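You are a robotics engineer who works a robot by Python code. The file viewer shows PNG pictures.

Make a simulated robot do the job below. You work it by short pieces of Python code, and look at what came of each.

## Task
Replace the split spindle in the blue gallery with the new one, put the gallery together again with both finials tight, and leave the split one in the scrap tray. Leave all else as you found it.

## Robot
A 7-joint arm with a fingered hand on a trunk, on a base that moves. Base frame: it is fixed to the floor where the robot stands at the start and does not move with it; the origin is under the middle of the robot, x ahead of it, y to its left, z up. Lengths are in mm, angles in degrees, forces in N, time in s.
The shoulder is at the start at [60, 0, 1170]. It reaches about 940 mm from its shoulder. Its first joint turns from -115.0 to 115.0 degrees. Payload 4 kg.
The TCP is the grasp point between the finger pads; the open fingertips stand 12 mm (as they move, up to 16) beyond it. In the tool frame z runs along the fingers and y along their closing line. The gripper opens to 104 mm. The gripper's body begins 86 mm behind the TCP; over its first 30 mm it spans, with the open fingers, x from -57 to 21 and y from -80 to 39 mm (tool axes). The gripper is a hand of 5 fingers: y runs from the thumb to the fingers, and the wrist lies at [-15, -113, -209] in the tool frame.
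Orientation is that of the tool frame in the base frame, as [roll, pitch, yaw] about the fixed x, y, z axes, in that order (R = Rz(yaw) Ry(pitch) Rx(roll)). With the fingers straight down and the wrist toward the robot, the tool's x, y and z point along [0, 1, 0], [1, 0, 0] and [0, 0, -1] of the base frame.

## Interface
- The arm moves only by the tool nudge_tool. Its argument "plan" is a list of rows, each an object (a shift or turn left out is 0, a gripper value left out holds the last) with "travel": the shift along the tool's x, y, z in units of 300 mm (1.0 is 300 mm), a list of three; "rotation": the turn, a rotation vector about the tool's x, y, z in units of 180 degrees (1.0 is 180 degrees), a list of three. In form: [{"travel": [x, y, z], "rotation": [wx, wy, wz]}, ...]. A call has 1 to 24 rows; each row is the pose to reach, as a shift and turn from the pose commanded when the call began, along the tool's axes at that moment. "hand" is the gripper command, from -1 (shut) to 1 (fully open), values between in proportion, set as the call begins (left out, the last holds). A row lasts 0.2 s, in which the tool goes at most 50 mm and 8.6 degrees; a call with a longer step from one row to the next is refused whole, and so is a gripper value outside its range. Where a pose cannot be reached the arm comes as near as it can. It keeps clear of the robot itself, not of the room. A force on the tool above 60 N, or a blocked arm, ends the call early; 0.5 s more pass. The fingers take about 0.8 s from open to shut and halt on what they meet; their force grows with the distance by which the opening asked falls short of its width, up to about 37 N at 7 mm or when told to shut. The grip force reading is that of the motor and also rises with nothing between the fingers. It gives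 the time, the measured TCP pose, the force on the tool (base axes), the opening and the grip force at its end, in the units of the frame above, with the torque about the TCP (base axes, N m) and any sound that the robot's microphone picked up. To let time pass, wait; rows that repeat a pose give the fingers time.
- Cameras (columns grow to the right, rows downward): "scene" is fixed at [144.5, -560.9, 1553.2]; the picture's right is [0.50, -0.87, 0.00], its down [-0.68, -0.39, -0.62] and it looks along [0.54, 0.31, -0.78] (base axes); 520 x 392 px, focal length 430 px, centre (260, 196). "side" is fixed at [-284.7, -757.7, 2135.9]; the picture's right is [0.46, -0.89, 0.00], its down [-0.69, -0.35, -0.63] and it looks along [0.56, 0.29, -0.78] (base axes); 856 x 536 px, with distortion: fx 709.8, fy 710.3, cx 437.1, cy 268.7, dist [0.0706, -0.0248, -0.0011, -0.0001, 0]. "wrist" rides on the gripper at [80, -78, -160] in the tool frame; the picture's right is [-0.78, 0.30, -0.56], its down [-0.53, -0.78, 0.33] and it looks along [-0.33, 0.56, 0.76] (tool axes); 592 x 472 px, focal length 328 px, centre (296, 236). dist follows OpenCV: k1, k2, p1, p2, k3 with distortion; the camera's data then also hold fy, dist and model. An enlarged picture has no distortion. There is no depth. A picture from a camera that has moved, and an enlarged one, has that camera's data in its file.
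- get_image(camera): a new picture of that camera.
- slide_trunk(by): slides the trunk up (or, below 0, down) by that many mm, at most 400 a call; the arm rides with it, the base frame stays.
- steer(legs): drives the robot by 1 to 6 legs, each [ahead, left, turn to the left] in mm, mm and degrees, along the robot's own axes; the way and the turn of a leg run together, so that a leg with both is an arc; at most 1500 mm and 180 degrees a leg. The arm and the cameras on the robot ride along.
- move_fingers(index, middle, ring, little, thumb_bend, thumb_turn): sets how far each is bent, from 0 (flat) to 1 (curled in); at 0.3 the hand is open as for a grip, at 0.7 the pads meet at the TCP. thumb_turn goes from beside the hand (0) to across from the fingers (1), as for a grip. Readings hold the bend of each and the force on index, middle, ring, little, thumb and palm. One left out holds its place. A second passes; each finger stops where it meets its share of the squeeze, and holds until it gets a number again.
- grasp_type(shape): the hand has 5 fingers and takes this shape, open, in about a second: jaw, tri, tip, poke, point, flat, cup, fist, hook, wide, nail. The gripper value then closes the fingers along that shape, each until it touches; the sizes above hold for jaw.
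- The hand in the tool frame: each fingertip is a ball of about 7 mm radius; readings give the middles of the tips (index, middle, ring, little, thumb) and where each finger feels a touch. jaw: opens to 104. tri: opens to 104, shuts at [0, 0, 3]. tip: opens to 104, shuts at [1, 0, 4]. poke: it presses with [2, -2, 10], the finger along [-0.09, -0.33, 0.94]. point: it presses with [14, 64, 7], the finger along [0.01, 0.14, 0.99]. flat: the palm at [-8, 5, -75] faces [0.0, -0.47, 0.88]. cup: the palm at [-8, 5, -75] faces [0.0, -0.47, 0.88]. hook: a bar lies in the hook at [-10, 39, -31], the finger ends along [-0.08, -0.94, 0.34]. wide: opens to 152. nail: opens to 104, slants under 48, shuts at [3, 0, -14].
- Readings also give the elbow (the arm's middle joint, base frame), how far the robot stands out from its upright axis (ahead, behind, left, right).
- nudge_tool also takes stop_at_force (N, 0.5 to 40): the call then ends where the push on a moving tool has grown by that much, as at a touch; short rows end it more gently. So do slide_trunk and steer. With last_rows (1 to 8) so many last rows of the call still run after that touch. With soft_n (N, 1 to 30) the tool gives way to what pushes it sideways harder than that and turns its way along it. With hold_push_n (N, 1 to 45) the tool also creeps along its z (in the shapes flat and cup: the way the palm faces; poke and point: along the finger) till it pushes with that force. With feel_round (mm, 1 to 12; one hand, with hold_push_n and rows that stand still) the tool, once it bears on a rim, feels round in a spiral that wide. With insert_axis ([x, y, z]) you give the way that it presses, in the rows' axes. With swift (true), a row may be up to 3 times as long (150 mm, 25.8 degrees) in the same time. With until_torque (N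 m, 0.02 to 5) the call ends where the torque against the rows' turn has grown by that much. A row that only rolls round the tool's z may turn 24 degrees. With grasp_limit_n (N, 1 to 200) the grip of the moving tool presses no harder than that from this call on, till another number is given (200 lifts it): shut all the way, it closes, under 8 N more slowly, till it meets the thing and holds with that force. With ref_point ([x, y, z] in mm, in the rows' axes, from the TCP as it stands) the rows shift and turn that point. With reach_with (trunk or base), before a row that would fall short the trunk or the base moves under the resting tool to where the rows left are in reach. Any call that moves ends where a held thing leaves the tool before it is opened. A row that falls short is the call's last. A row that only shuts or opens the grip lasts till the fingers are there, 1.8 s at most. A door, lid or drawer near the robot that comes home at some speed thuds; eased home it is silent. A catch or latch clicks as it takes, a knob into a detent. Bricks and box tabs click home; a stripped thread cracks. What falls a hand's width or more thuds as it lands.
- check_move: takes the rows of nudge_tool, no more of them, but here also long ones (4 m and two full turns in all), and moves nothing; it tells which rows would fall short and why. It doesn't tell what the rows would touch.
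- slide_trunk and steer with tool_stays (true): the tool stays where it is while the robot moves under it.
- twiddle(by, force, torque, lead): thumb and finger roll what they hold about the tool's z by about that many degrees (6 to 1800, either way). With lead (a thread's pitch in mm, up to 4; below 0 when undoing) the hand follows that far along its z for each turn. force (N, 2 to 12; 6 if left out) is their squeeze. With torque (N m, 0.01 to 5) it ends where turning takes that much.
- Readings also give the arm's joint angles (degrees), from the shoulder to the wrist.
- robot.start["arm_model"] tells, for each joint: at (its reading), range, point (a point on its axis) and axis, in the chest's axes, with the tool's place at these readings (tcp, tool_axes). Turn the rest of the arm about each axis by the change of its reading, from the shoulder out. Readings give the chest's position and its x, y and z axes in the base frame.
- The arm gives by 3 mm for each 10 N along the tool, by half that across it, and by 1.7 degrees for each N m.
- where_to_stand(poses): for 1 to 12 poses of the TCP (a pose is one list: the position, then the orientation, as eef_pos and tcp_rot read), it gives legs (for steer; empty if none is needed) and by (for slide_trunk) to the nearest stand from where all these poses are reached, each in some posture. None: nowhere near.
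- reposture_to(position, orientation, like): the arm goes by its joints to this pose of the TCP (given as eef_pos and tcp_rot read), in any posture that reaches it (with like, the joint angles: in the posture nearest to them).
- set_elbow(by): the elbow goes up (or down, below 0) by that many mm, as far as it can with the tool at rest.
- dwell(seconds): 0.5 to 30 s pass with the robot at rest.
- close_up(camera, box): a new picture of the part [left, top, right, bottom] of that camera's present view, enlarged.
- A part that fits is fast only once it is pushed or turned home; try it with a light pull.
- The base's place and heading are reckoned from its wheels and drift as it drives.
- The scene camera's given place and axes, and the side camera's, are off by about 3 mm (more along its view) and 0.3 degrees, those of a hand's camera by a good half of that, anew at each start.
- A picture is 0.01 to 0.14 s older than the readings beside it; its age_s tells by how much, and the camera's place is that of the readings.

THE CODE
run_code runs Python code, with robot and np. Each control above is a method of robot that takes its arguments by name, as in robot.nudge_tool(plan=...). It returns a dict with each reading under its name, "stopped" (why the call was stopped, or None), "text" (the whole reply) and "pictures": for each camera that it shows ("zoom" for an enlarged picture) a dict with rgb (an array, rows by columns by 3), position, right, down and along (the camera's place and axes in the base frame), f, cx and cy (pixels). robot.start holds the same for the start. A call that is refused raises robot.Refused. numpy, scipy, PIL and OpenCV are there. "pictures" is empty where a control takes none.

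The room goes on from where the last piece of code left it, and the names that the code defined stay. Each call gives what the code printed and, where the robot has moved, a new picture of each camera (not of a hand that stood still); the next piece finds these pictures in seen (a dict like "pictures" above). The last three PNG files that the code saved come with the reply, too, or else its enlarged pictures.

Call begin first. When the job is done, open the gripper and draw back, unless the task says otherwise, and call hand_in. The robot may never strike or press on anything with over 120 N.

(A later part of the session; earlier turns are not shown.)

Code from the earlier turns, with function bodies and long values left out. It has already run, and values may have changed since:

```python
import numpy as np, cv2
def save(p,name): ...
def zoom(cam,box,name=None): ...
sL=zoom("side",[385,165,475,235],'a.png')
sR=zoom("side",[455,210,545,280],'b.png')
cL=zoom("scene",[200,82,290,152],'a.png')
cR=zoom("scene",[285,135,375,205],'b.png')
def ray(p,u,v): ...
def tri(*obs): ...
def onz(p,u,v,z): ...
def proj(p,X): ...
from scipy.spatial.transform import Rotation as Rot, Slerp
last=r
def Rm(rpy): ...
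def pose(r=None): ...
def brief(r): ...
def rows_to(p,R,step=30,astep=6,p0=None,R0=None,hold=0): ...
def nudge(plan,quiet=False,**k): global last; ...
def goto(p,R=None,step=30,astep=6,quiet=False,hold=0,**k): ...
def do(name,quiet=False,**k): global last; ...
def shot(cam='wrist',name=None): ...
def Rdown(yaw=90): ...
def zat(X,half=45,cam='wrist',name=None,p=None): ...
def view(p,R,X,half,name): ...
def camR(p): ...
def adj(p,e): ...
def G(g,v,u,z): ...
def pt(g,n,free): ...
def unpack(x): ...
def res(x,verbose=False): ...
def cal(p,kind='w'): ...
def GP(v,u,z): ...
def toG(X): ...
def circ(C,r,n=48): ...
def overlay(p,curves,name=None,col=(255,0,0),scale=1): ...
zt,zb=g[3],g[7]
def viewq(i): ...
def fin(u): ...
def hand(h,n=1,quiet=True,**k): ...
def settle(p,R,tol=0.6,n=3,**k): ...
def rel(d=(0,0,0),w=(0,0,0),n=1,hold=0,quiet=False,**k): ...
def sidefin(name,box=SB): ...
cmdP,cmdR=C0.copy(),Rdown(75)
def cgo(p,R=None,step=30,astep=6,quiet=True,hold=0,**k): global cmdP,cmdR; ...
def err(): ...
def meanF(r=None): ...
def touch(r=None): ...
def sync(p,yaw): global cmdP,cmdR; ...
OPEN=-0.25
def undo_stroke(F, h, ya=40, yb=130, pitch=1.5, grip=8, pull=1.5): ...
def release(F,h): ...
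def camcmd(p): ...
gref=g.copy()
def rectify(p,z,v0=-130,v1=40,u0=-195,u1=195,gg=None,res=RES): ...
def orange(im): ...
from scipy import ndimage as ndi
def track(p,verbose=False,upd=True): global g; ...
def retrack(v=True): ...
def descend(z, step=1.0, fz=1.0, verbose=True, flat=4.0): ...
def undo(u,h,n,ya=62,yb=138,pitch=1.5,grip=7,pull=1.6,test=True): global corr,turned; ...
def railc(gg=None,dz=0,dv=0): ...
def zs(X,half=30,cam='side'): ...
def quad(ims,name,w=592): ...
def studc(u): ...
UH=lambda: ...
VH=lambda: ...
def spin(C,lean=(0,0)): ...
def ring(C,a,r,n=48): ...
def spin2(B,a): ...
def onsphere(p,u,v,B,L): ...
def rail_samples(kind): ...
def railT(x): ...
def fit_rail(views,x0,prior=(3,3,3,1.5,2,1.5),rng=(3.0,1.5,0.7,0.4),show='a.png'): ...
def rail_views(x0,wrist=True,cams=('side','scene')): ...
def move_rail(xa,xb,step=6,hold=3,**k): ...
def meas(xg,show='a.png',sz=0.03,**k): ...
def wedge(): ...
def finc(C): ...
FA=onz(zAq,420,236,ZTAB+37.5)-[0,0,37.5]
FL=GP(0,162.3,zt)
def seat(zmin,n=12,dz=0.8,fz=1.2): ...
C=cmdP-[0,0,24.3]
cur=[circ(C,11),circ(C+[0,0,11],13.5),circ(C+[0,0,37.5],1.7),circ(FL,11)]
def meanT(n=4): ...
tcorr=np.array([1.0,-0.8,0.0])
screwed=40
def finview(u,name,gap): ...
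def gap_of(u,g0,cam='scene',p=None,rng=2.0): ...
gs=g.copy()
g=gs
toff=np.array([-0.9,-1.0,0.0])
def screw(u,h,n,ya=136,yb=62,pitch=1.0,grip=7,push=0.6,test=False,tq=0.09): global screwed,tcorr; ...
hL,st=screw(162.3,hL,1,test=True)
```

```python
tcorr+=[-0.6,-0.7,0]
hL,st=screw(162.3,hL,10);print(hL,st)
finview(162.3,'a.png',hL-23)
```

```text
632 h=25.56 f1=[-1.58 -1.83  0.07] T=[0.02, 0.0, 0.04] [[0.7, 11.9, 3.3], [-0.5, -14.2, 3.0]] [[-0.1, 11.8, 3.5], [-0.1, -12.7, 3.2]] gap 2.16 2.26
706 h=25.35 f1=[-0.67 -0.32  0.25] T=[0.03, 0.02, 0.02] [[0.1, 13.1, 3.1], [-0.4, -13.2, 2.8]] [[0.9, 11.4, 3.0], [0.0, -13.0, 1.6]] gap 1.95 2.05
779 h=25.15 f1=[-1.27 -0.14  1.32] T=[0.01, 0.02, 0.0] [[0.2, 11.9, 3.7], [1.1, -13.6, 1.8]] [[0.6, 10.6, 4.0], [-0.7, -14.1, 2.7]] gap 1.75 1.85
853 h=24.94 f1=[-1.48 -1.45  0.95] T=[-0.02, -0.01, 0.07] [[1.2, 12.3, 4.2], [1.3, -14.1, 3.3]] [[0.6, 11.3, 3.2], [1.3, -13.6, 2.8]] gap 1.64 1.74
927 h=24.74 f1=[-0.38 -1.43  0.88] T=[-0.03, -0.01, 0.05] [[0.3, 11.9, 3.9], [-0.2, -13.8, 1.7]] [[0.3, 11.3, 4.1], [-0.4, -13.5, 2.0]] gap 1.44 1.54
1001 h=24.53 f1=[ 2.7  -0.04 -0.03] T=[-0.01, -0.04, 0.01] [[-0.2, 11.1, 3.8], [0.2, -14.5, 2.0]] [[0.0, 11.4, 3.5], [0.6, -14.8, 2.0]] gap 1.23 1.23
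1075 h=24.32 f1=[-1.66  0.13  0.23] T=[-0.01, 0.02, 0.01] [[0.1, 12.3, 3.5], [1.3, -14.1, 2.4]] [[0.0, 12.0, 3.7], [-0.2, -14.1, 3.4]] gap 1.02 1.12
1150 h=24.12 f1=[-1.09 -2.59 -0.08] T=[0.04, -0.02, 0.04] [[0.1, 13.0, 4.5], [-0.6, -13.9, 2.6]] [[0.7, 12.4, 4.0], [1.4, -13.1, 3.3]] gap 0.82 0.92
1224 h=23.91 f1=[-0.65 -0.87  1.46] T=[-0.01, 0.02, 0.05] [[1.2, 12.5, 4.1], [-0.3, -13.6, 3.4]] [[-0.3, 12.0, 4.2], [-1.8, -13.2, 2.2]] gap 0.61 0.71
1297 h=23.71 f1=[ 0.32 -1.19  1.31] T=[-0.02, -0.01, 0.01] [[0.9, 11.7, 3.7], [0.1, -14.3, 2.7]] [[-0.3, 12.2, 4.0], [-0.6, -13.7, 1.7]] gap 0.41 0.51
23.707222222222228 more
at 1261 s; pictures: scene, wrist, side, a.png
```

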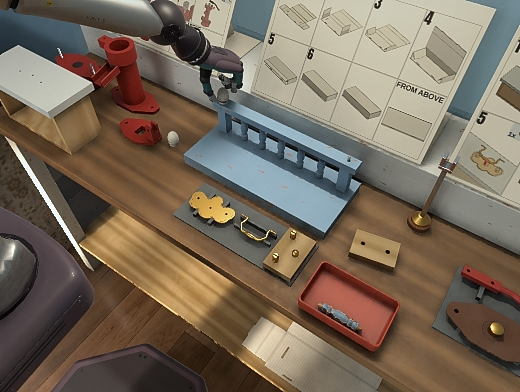

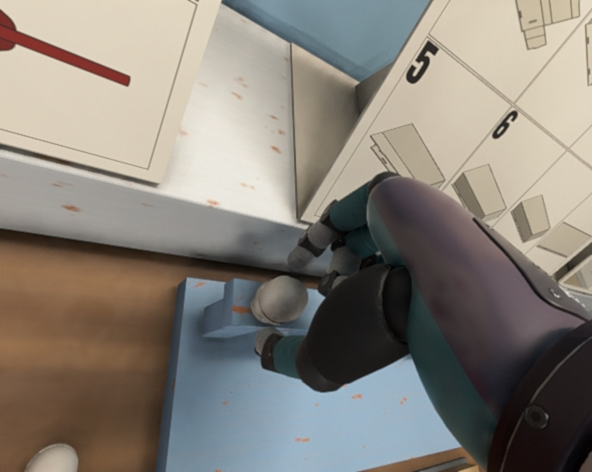

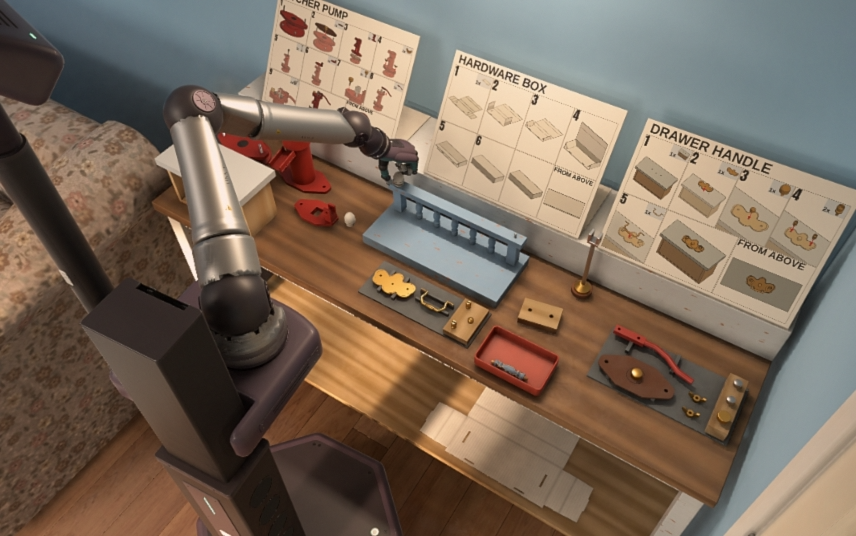

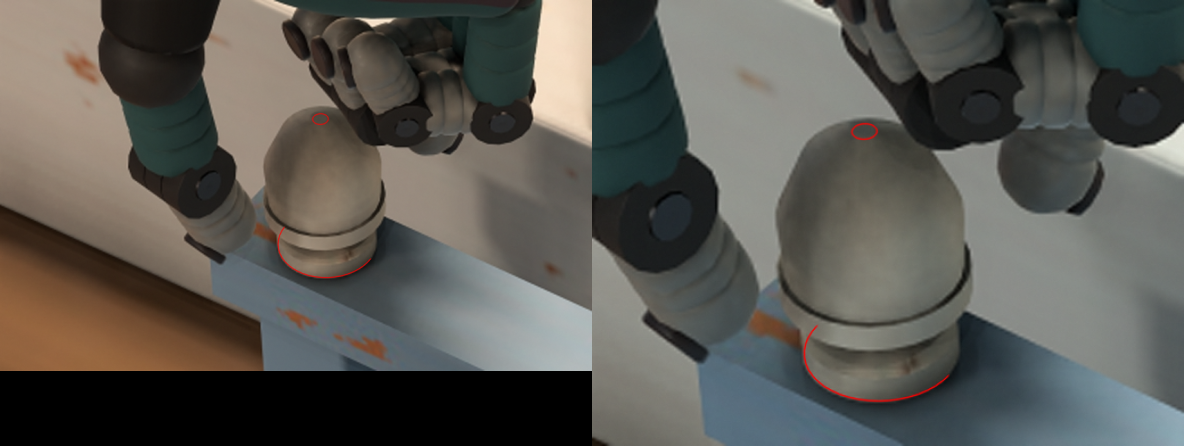

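```python
hL,st=screw(162.3,hL,6,grip=9,tq=0.085);print(hL,st,last['tcp_rot'],err())
print(meanT(),meanF(),last['opening'],last['fingertips'])
finview(162.3,'a.png',0)
```

```text
1372 h=23.50 f1=[-0.33  0.08  2.16] T=[-0.01, 0.04, 0.01] [[0.1, 11.6, 2.7], [0.8, -13.6, 2.1]] [[0.6, 11.3, 4.0], [0.3, -14.0, 2.3]] gap 0.2 0.4
1445 h=23.30 f1=[-0.23  0.55  1.97] T=[0.03, 0.01, 0.0] [[-0.4, 12.0, 3.3], [0.6, -13.6, 1.9]] [[-1.1, 11.9, 3.2], [-0.6, -13.7, 3.4]] gap 0.1 0.2
1519 h=23.09 f1=[-2.68 -2.91 -0.07] T=[0.01, 0.0, 0.01] [[-0.3, 11.2, 4.1], [0.8, -13.7, 2.9]] [[-0.8, 11.5, 3.8], [0.4, -14.3, 2.9]] gap -0.11 -0.01
t=1311.7 pos=[788.3 -95.5 938.4] rot=[-179.9   -0.1   98.2] F=[2.9 0.4 0.2] T=[0.   0.01 0.09] open=20.0 gf=9.2 ff=[10.0, 0.1, 0.0, 0.1, 7.5, 0.1]
 STOPPED: stopped in row 12: the torque grew by the amount asked; the commanded pose is now the measured one
  > touch: [[0.1, 12.0, 3.7], -, -, -, [1.1, -13.7, 2.2]]
  > joints allow a turn about the tool's z of: [150.0, -130.0]
  > stopped in row 12: the torque grew by the amount asked; the commanded pose is now the measured one
1557 h=22.99 f1=[2.9 0.4 0.2] T=[0.0, 0.01, 0.09] [[-0.5, 12.0, 4.4], [-0.1, -13.7, 2.3]] [[0.1, 12.0, 3.7], [1.1, -13.7, 2.2]]
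22.98583333333334 stop [-179.9, -0.1, 98.2] (array([-0.03,  0.87,  0.12]), array([ 0.08,  0.11, -0.  ]))
[ 0.01 -0.    0.07] [2.14 0.41 0.37] 20.0 [[-0.4, 16.0, 3.7], [-8.0, -2.5, -59.3], [-24.7, -3.4, -66.8], [-36.2, -5.8, -71.3], [0.7, -19.2, 3.6]]
at 1314 s; pictures: scene, wrist, side, a.png
```

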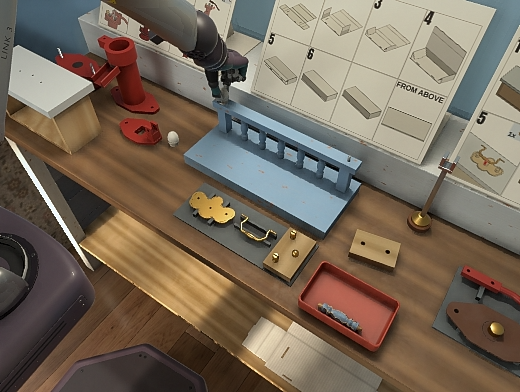

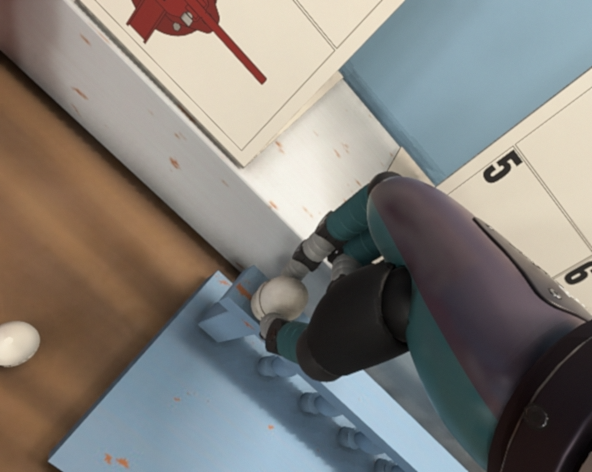

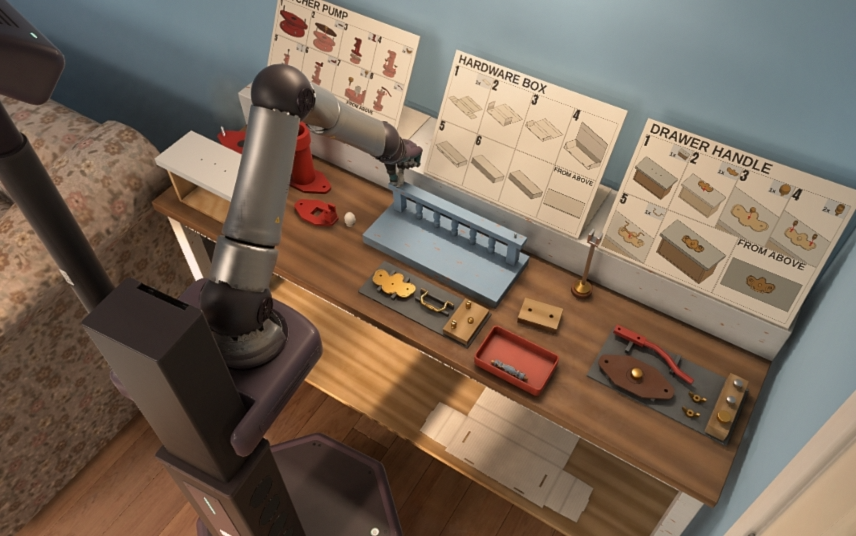

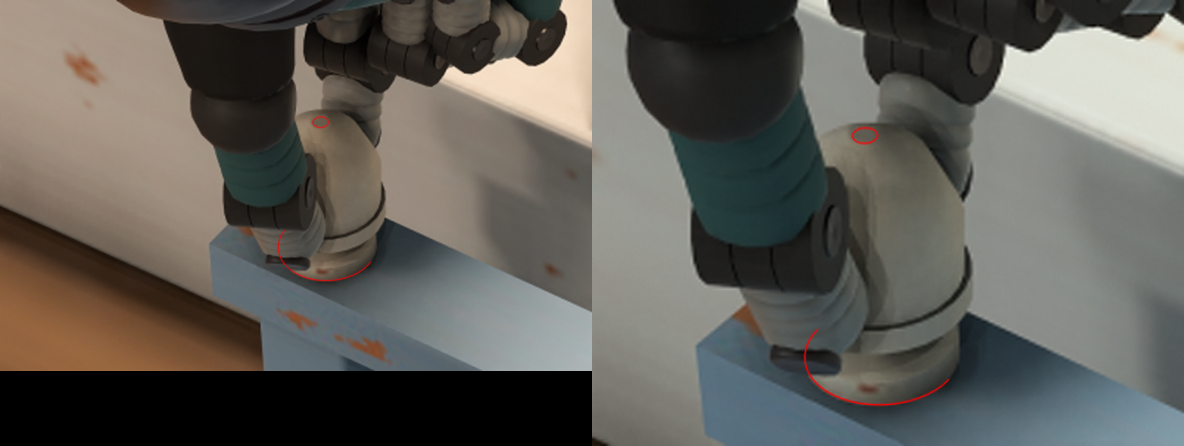

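```python
def snug(target=0.135,n=8,step=3):
    hand(-1,4,grasp_limit_n=13)
    for i in range(n):
        f=meanF(); lat=np.clip(np.array([f[0],f[1],0])*0.12,-0.3,0.3)
        cgo(cmdP+lat,Rot.from_euler('z',-step,degrees=True).as_matrix()@cmdR,astep=1.5,hold=2)
        T=meanT(4);print(last['tcp_rot'][2],np.round(T,3).tolist(),meanF(),last['finger forces'],touch(),[l for l in last['text'].split('\n') if 'sound' in l or 'heard' in l])
        if T[2]>target: break
snug()
finview(162.3,'a.png',0)
```

```text
95.4 [0.008, 0.0, 0.09] [-0.53  0.69  0.95] [12.5, 0.0, 0.0, 0.1, 13.2, 0.0] touch: [[-0.6, 11.3, 3.5], -, -, -, [0.4, -13.6, 3.0]] []
92.4 [0.015, -0.003, 0.1] [2.09 0.4  1.77] [14.0, 0.0, 0.0, 0.0, 12.0, 0.0] touch: [[-0.3, 12.3, 4.1], -, -, -, [0.9, -13.5, 2.3]] []
89.5 [-0.002, -0.015, 0.115] [ 0.28 -0.61  1.79] [12.8, 0.1, 0.0, 0.0, 12.7, 0.0] touch: [[0.0, 12.8, 3.5], -, -, -, [1.2, -13.8, 3.0]] []
86.5 [-0.023, -0.015, 0.11] [-0.2  -1.47  0.31] [11.9, 0.1, 0.0, 0.1, 12.1, 0.1] touch: [[-0.3, 10.8, 3.9], -, -, -, [0.8, -14.1, 1.7]] []
83.3 [-0.012, -0.008, 0.105] [ 1.88 -0.37 -0.08] [13.7, 0.1, 0.0, 0.0, 12.3, 0.1] touch: [[0.7, 10.3, 3.3], -, -, -, [0.4, -14.6, 2.8]] []
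80.5 [0.015, 0.02, 0.105] [-0.4  -0.43  0.3 ] [11.7, 0.1, 0.0, 0.0, 10.4, 0.1] touch: [[0.2, 10.7, 4.4], -, -, -, [5.2, -12.8, 3.6]] []
77.0 [0.005, -0.065, -0.02] [1.78 3.85 0.05] [11.4, 0.0, 0.0, 0.0, 12.4, 0.0] touch: [[-0.3, 11.1, 3.7], -, -, -, [1.5, -14.2, 1.6]] []
74.0 [-0.002, -0.055, -0.065] [ 0.34  3.57 -0.29] [10.7, 0.0, 0.0, 0.1, 12.9, 0.0] touch: [[0.2, 10.1, 3.3], -, -, -, [-0.4, -14.3, 2.0]] []
at 1340 s; pictures: scene, wrist, side, a.png
```

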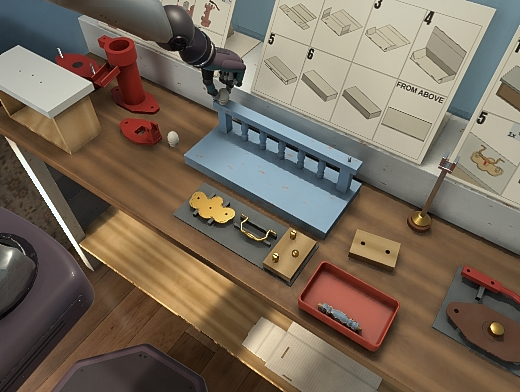

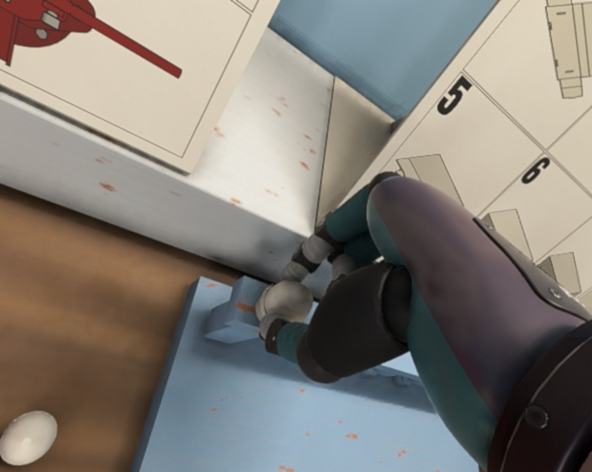

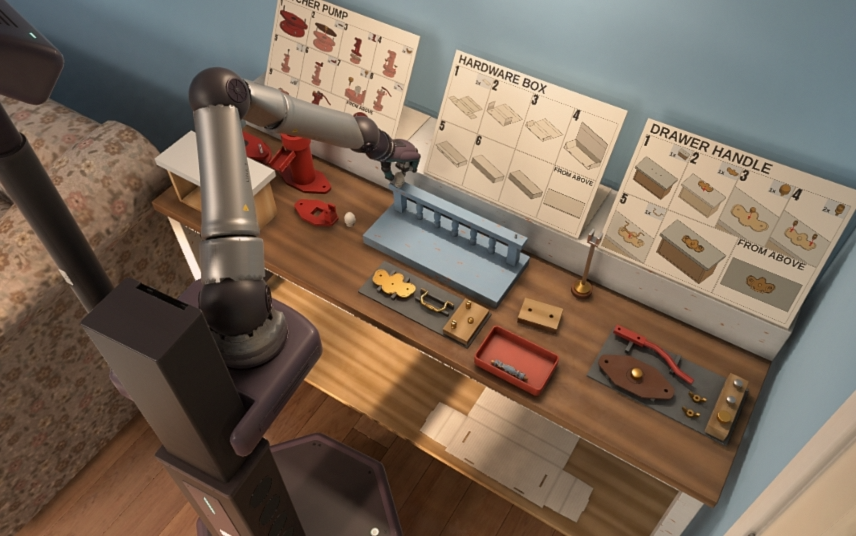

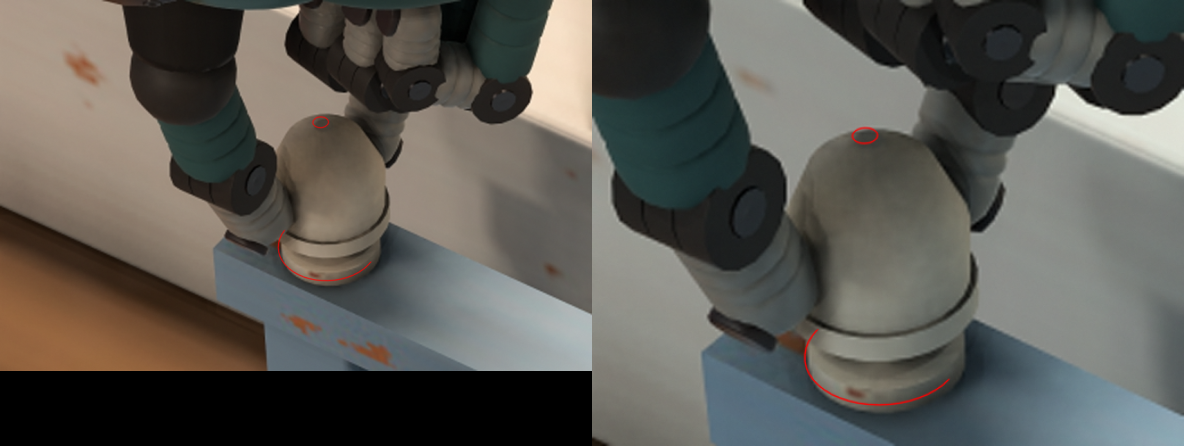

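```python
print(last['text']);print(last.keys())
KNOWN=('time','eef_pos','tcp_rot','ft_force','ft_torque','opening','gripper_force','shape','bend','finger forces','fingertips','joint angles','elbow','trunk travel','robot x','stands out','chest','mean force','touch','joints allow')
def extra(r):
    for l in r['text'].split('\n'):
        if l.strip() and not l.startswith(KNOWN): print('  !!',l)
def nudge(plan,quiet=False,**k):
    global last
    last=robot.nudge_tool(plan=plan,**k)
    if not quiet or last.get('stopped'): brief(last)
    else: extra(last)
    return last
def do(name,quiet=False,**k):
    global last
    last=getattr(robot,name)(**k)
    if not quiet: brief(last)
    else: extra(last)
    return last
hand(OPEN,4,False)
cgo(cmdP+[0,0,45],step=6,stop_at_force=3)
retrack();FL=GP(0,162.3,zt)
sync(FL+[0,0,70],75);retrack();FL=GP(0,162.3,zt)
def spot(name=None,u=162.3):
    F=GP(0,u,zt);p=zs(F+[0,0,8],16,'scene');im=np.asarray(p['rgb']).astype(np.float32)
    o=cv2.GaussianBlur(np.log((im[...,0]+4)/(im[...,2]+4)),(0,0),2)
    d=p['position']-F;a0=np.degrees(np.arctan2(d[1],d[0]));an=np.arange(-65,66,0.5)
    v=[]
    for t in an:
        pts=np.array([proj(p,F+[11*np.cos(np.radians(a0+t)),11*np.sin(np.radians(a0+t)),h]) for h in (1.5,2.2,3.0)])-0.5
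        v.append(cv2.remap(o,pts[:,0].astype(np.float32)[None],pts[:,1].astype(np.float32)[None],cv2.INTER_LINEAR).mean())
    v=ndi.gaussian_filter1d(np.array(v),5)
    if name: save(p,name)
    return float(an[np.argmax(v)])
print('spot angle',spot('b.png'),'gap',gap_of(162.3,0),gap_of(162.3,0,'side'))
```

```text
time: 1340.0
eef_pos: [791.0, -95.6, 938.0]
tcp_rot: [179.9, -0.4, 74.0]
ft_force: [0.4, 3.9, 0.1]
mean force: [0.34, 3.57, -0.29]
ft_torque: [0.0, -0.05, -0.06]
opening: 19.3
gripper_force: 12.8
shape: tip
bend: [0.64, 1.0, 1.0, 1.0, 0.6, 1.0]
finger forces: [10.7, 0.0, 0.0, 0.1, 12.9, 0.0]
fingertips: [[0.3, 14.8, 4.7], [-8.0, -2.5, -59.3], [-24.7, -3.4, -66.8], [-36.2, -5.8, -71.3], [1.2, -19.1, 3.3]]
touch: [[0.2, 10.1, 3.3], -, -, -, [-0.4, -14.3, 2.0]]
joint angles: [-33.7, 54.9, -40.7, 91.7, 65.3, 14.6, -27.0]
elbow: [426.4, 30.3, 1371.9]
trunk travel left (down, up): [-750.0, 240.0]
robot x, y, heading: [126.7, -129.7, 0.3]
stands out: [704.0, 276.0, 276.0, 276.0]
chest position: [131.9, -128.8, 1168.8]
chest axes: [[1.0, -0.001, -0.0021], [0.001, 1.0, -0.0016], [0.0021, 0.0016, 1.0]]
dict_keys(['stopped', 'text', 'time', 'eef_pos', 'tcp_rot', 'ft_force', 'mean force', 'ft_torque', 'opening', 'gripper_force', 'shape', 'bend', 'finger forces', 'fingertips', 'touch', 'joint angles', 'elbow', 'trunk travel left (down, up)', 'robot x, y, heading', 'stands out', 'chest position', 'chest axes', 'pictures'])
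t=1341.8 pos=[789.9 -97.  938. ] rot=[180.   -0.3  74.2] F=[ 0.  -0.3  0.4] T=[-0.01  0.02  0.  ] open=40.3 gf=0.1 ff=[0.0, 0.0, 0.0, 0.0, 0.0, 0.0]
  > mean force: [0.06, 0.78, -0.7]
  > joints allow a turn about the tool's z of: [130.0, -150.0]
track n 12 dv,du,dyaw [ 4.45 -3.86] -0.665 rms 0.02
track n 12 dv,du,dyaw [ 4.46 -3.86] -0.661 rms 0.02
spot angle -27.5 gap 0.0 0.0
at 1345 s; pictures: scene, wrist, side, b.png
```

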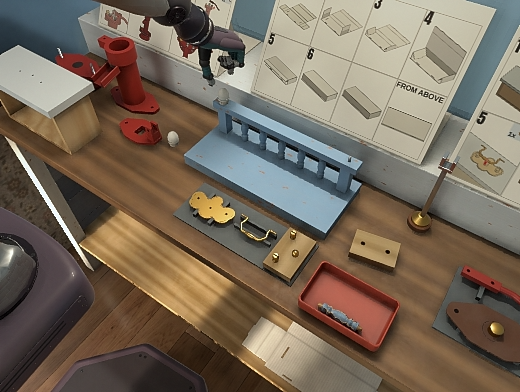

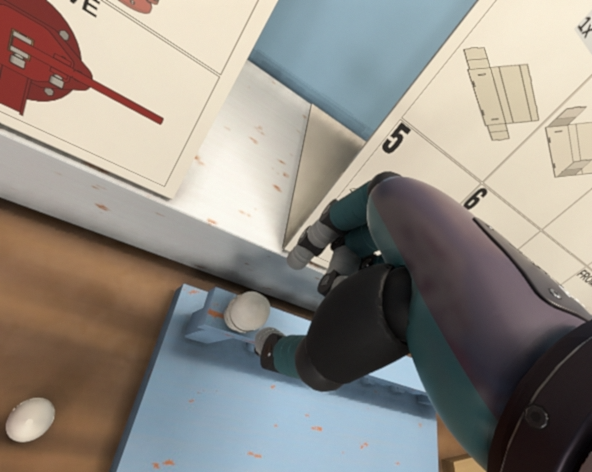

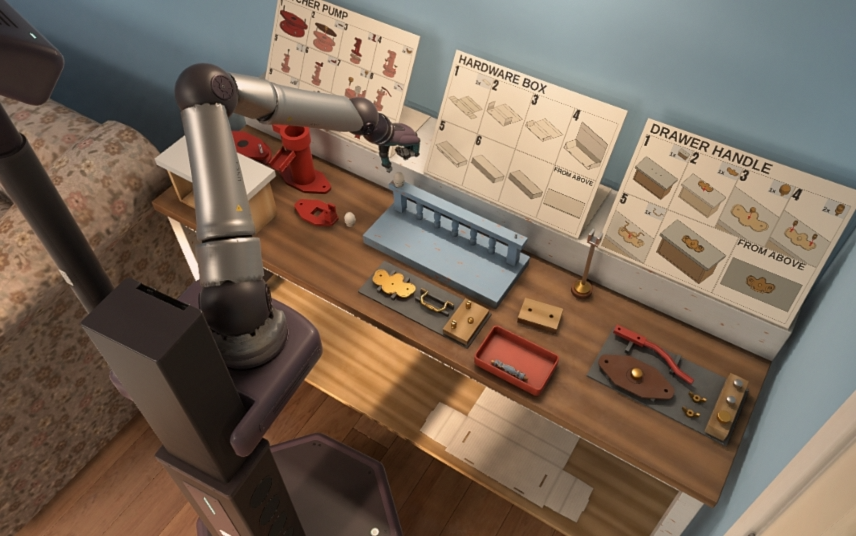

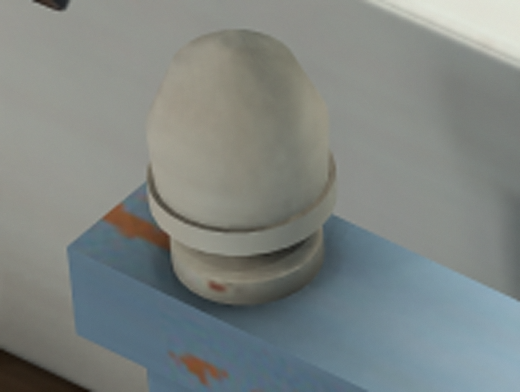

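```python
F=FL+[-0.4,-0.6,0]
cgo(F+[0,0,55],Rdown(92),step=10)
cgo(F+[0,0,23],step=5,stop_at_force=3,hold=2)
hand(-1,5,False,grasp_limit_n=10)
print(np.round(meanT(4),3),spot())
for i in range(6):
    cgo(cmdP,Rot.from_euler('z',-2,degrees=True).as_matrix()@cmdR,astep=1,hold=2)
    T=meanT(4);print(last['tcp_rot'][2],np.round(T,3).tolist(),meanF(),touch(),'spot',spot())
    if T[2]>0.085: break
spot('b.png')
```

```text
t=1350.4 pos=[787.4 -97.1 939.5] rot=[179.9   0.1  91.9] F=[-0.4 -0.6 -0.1] T=[-0.03  0.   -0.01] open=21.6 gf=9.5 ff=[8.4, 0.0, 0.1, 0.1, 8.6, 0.0]
  > mean force: [-0.01, 0.02, -0.07]
  > touch: [[-0.5, 13.3, 4.0], -, -, -, [0.0, -12.6, 3.0]]
  > joints allow a turn about the tool's z of: [140.0, -140.0]
[ 0.03 -0.01 -0.01] -27.0
90.1 [-0.018, -0.002, -0.008] [-2.28  1.26 -0.03] touch: [[0.7, 11.5, 4.6], -, -, -, [-0.7, -12.9, 1.4]] spot -27.0
88.0 [-0.01, 0.012, 0.055] [-1.08 -0.64  0.05] touch: [[1.2, 12.3, 4.0], -, -, -, [-0.7, -13.7, 2.0]] spot -27.0
86.5 [0.005, 0.018, 0.078] [-1.46  0.34  1.43] touch: [[1.3, 11.1, 3.3], -, -, -, [1.5, -13.9, 1.8]] spot -27.5
84.3 [0.012, 0.038, 0.108] [-1.83  0.44  1.51] touch: [[-0.3, 11.2, 2.5], -, -, -, [0.8, -14.3, 2.4]] spot -27.5
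at 1365 s; pictures: scene, wrist, side, b.png
```

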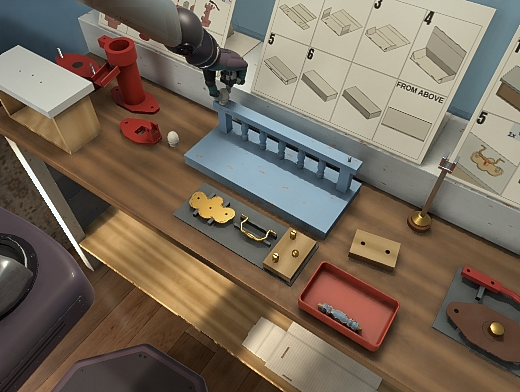

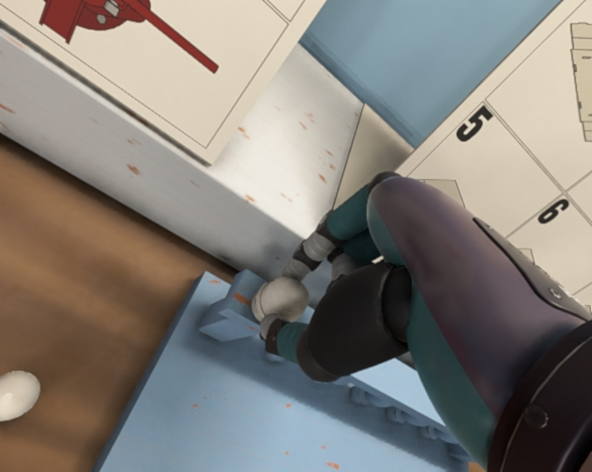

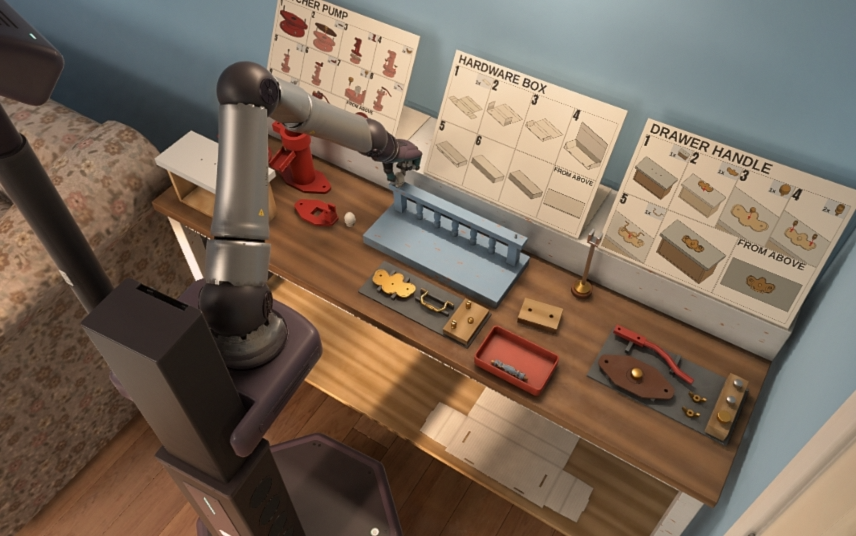

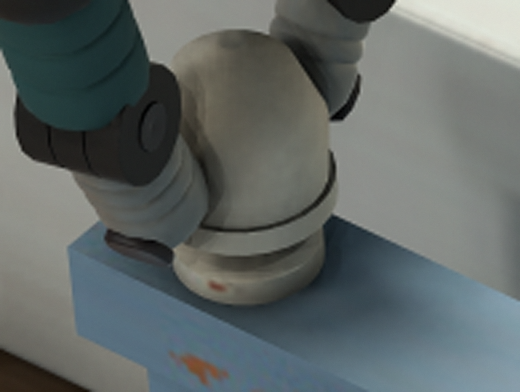

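```python
cgo(cmdP,Rot.from_euler('z',3,degrees=True).as_matrix()@cmdR,astep=1.5,hold=1)
hand(OPEN,4)
cgo(cmdP+[0,0,40],step=6,stop_at_force=3)
cgo(cmdP+[0,0,25],step=12)
print('spot',spot())
FA2=FA+[0.6,-1.0,0]
cgo(FA2+[0,0,195],Rdown(100),step=15)
cgo(FA2+[0,0,100],step=20)
cgo(FA2+[0,0,55],step=8,stop_at_force=3)
cgo(FA2+[0,0,23],step=4,stop_at_force=2.5,hold=3,quiet=False)
z=camcmd(zoom('wrist',[200,230,340,360]));overlay(z,finc(FA2),'a.png',scale=1.5)
print(err())
```

```text
spot -27.0
t=1378.6 pos=[704.3   6.3 826.5] rot=[-179.9    0.    99.9] F=[-0.3  0.8  0.1] T=[-0.03 -0.02  0.01] open=39.6 gf=0.0 ff=[0.0, 0.0, 0.1, 0.0, 0.1, 0.0]
  > mean force: [-0.15, -0.07, -0.04]
  > joints allow a turn about the tool's z of: [340.0, -200.0]
(array([-0.26, -1.29, -0.5 ]), array([-0.02,  0.1 , -0.1 ]))
at 1379 s; pictures: scene, wrist, side, a.png
```

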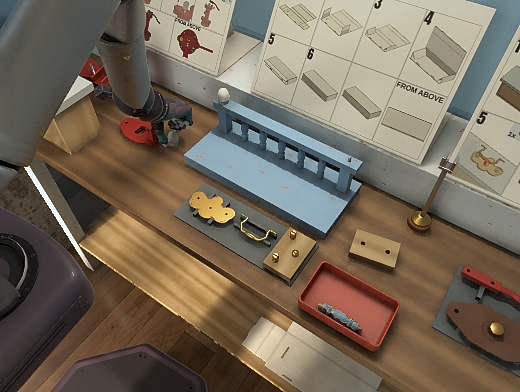

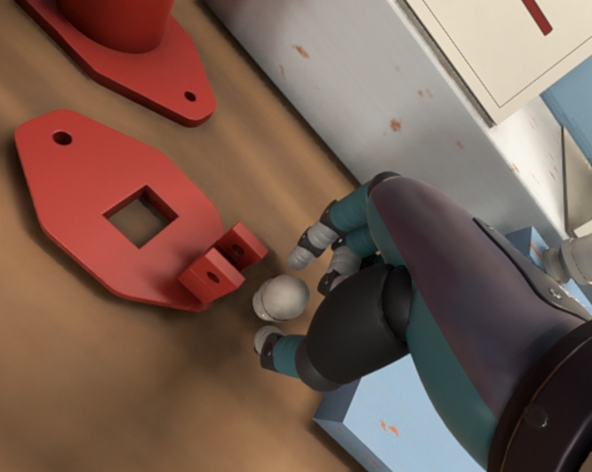

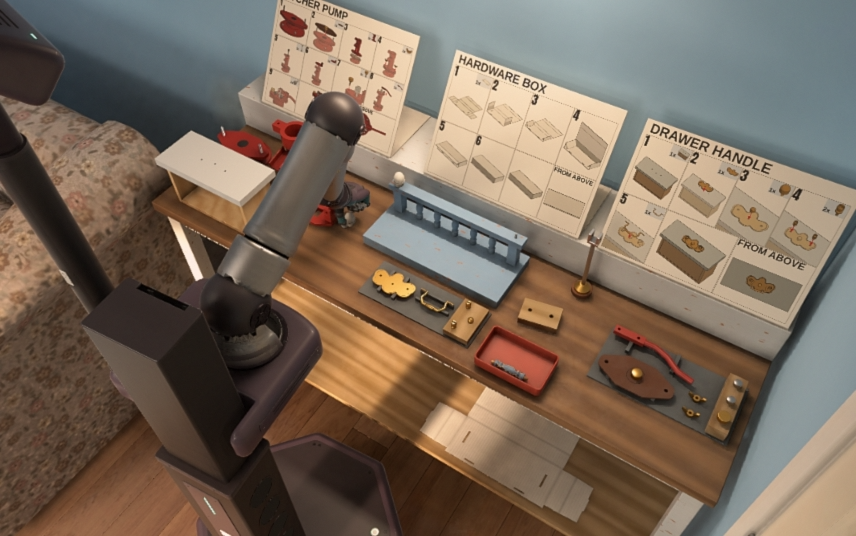

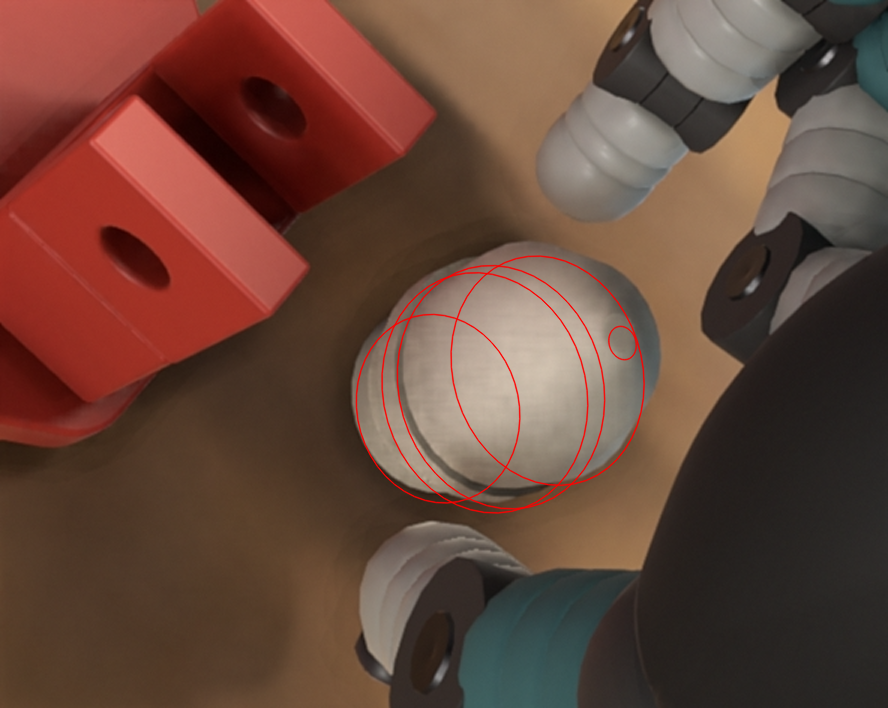

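```python
cgo(cmdP+cmdR@[0.15,1.0,0],hold=1)
hand(-1,5,False,grasp_limit_n=7)
cgo(cmdP+[0,0,20],step=4,hold=2)
cgo([cmdP[0],cmdP[1],1005],step=15)
cgo(GP(-70,0,1005),Rdown(92),step=15)
cgo(GP(-40,-162,1005),Rdown(85),step=15)
retrack();FR=GP(0,-162.3,zt)
cgo(FR+[0,0,80],step=10)
cgo(FR+[0,0,24.3+13.3+3],step=6,stop_at_force=2,hold=3,quiet=False);print(err(),last['joint angles'])
C=cmdP-[0,0,24.3]
zw=camcmd(zoom('wrist',[225,262,325,342]));zc=zs(FR+[0,0,25],20,'scene');zd=zs(FR+[0,0,25],22,'side')
cur=[circ(C,11),circ(C+[0,0,11],13.5),circ(C+[0,0,37.5],1.7),circ(FR+[0,0,13.3],2.1),circ(FR,3)]+railc()
overlay(zw,cur,'a.png');overlay(zc,cur,'b.png');overlay(zd,cur,'c.png');
```

```text
t=1381.5 pos=[704.1   7.4 825.4] rot=[-179.9    0.   100. ] F=[-0.3 -0.5  0.9] T=[-0.03  0.    0.  ] open=19.7 gf=7.6 ff=[5.8, 0.0, 0.0, 0.0, 5.7, 0.0]
  > mean force: [0.08, -0.18, -0.06]
  > touch: [[-1.6, 11.4, 3.7], -, -, -, [-0.4, -13.6, 3.1]]
  > joints allow a turn about the tool's z of: [340.0, -200.0]
track n 12 dv,du,dyaw [ 4.5  -3.87] -0.676 rms 0.02
t=1397.2 pos=[ 758.5 -418.9  956.1] rot=[180.   -0.1  84.9] F=[ 0.5 -0.2 -0.1] T=[0.04 0.   0.01] open=19.7 gf=6.9 ff=[5.5, 0.1, 0.0, 0.0, 5.6, 0.0]
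  > mean force: [-0.38, -0.22, -0.2]
  > touch: [[-1.1, 10.7, 3.4], -, -, -, [-1.3, -14.6, 2.2]]
  > joints allow a turn about the tool's z of: [140.0, -90.0]
(array([ 0.66,  0.4 , -0.1 ]), array([ 0.1 , -0.01, -0.1 ])) [17.2, 53.7, -25.4, 79.0, 73.8, 34.2, -80.2]
at 1397 s; pictures: scene, wrist, side, a.png, b.png, c.png
```

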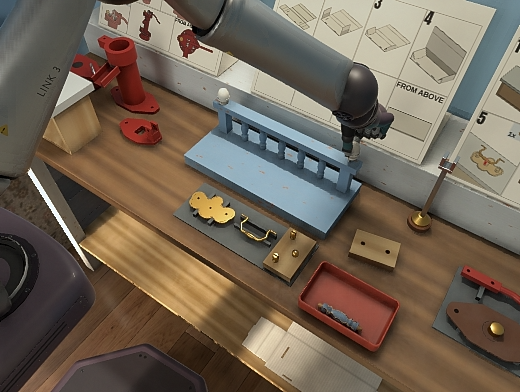

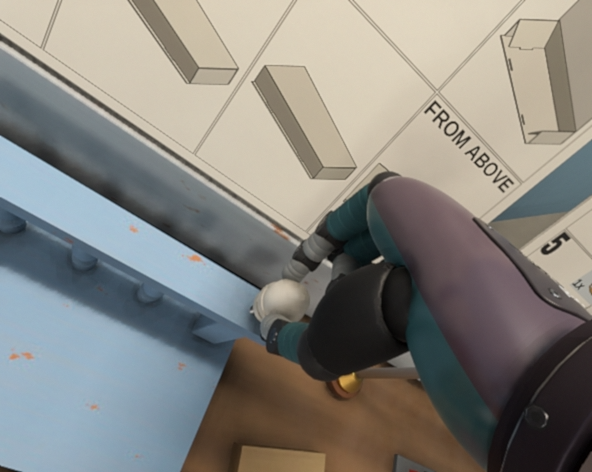

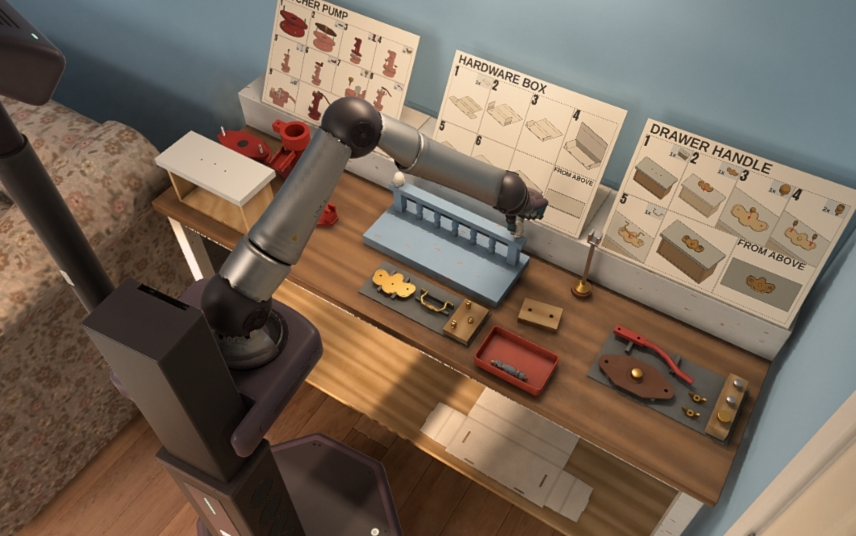

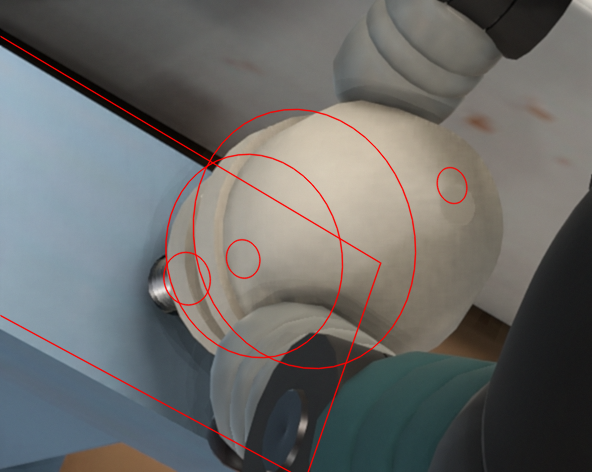

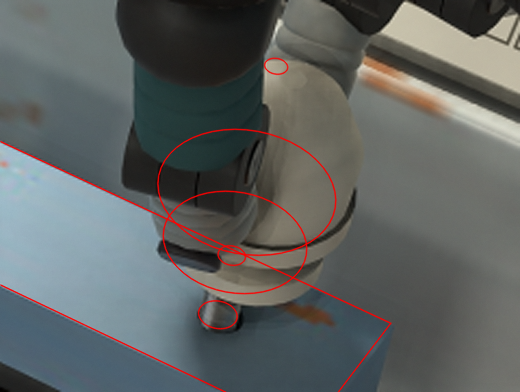

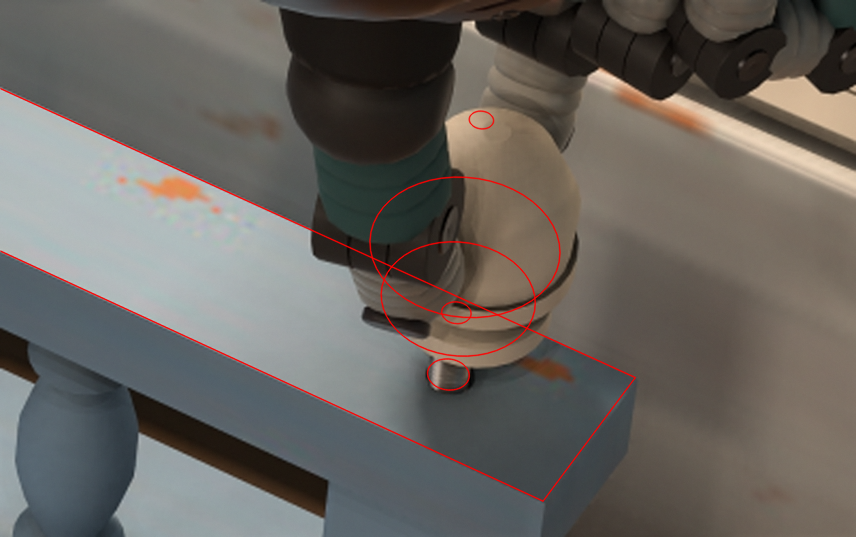

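```python
def seat(F,zmin,n=20,dz=0.8,fz=1.2):
    for i in range(n):
        f=meanF(); lat=np.array([f[0],f[1],0]); nl=np.linalg.norm(lat)
        if cmdP[2]-zt<32 and f[2]>fz: return True
        mv=np.clip(lat*0.45,-0.5,0.5) if nl>0.35 else lat*0
        d=dz if f[2]<0.85 else 0.0
        if d==0 and nl<=0.35: return False
        cgo(cmdP+mv-[0,0,d],hold=6);print(cmdP-F,meanF(),last['ft_torque'])
        if cmdP[2]<zmin: return False
cgo(cmdP+[-0.4,2.6,0],step=2,hold=3)
print(seat(FR,zt+26))
cur=[circ(FR+[0,0,4.2],11),circ(FR+[0,0,41.7],1.7)]
quad([overlay(zs(FR+[0,0,25],22,'side'),cur),overlay(zs(FR+[0,0,25],20,'scene'),cur)],'a.png')
```

```text
[-0.4  2.6 39.8] [-0.23  0.16 -0.29] [-0.02, -0.03, 0.0]
[-0.4  2.6 39. ] [0.08 0.3  0.13] [-0.01, -0.02, 0.01]
[-0.4  2.6 38.2] [-0.01  0.19 -0.37] [-0.01, -0.04, 0.01]
[-0.4  2.6 37.4] [-0.08  0.1   0.08] [0.01, -0.01, 0.01]
[-0.4  2.6 36.6] [-0.07  0.34  1.77] [0.01, -0.01, 0.01]
False
at 1406 s; pictures: scene, wrist, side, a.png
```

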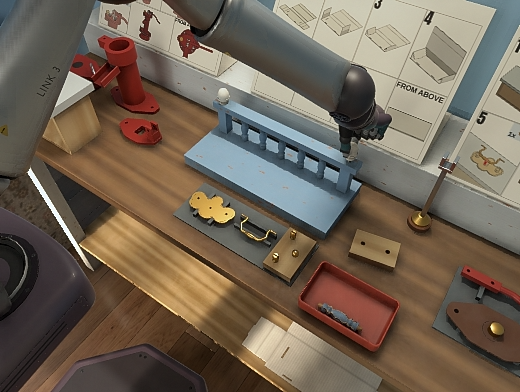

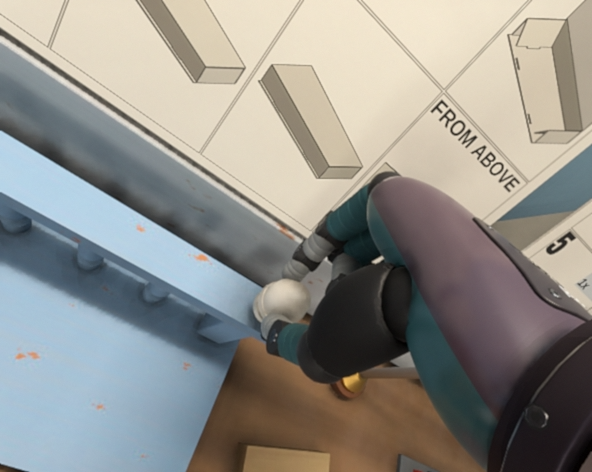

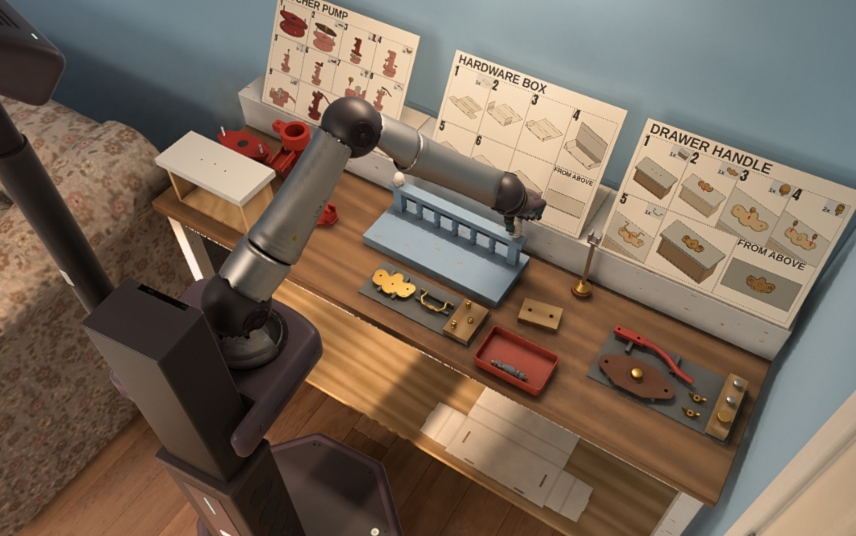

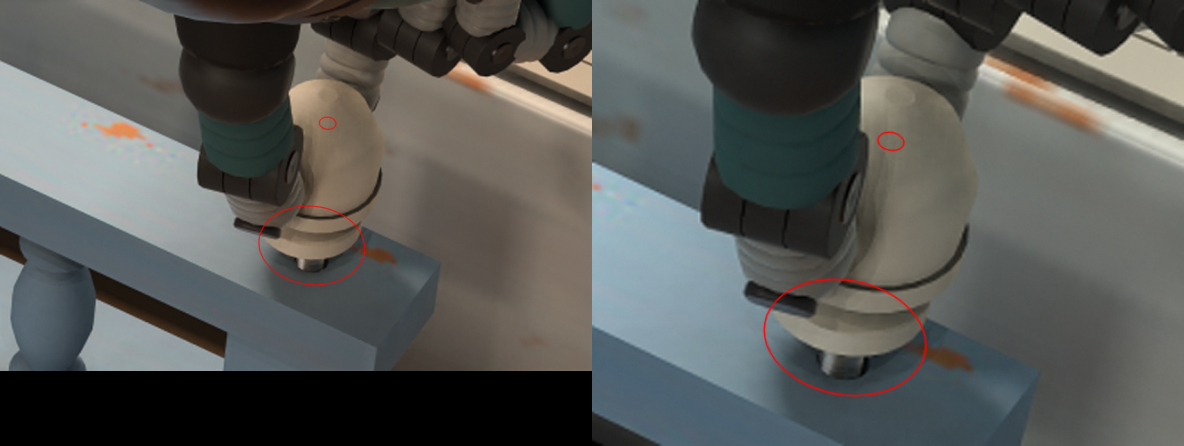

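```python
def base_xy(F,h,name=None):
    out=[];ims=[]
    for cam in ('scene','side'):
        p=zs(F+[0,0,h+5],16 if cam=='scene' else 18,cam)
        im=cv2.GaussianBlur(np.asarray(p['rgb']).astype(np.float32),(0,0),1.5);o=np.log((im[...,0]+5)/(im[...,2]+5))
        d=p['position']-F;a0=np.arctan2(d[1],d[0]);an=a0+np.radians(np.concatenate([np.linspace(-45,-20,8),np.linspace(20,70,16)]))
        best=None
        for dx in np.arange(-3,3.01,0.15):
            for dy in np.arange(-3,3.01,0.15):
                v=0
                for rr,s in ((10.7,1),(11.3,-1)):
                    X=F+np.c_[dx+rr*np.cos(an),dy+rr*np.sin(an),np.full(len(an),h)]-p['position']
                    zz=X@p['along'];mx=p['cx']+p['f']*(X@p['right'])/zz-0.5;my=p['cy']+p['f']*(X@p['down'])/zz-0.5
                    v+=s*cv2.remap(o,mx.astype(np.float32)[None],my.astype(np.float32)[None],cv2.INTER_LINEAR).mean()
                if best is None or v>best[0]: best=(v,dx,dy)
        out.append(best[1:]);ims.append(overlay(p,[circ(F+[best[1],best[2],h],11),circ(F+[0,0,h],2.1)]))
    if name: quad(ims,name)
    return np.array(out)
o=base_xy(FR,13.2,'a.png');print(o)
```

```text
[[-1.8   0.45]
 [-1.65  0.6 ]]
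at 1406 s; pictures: a.png
```

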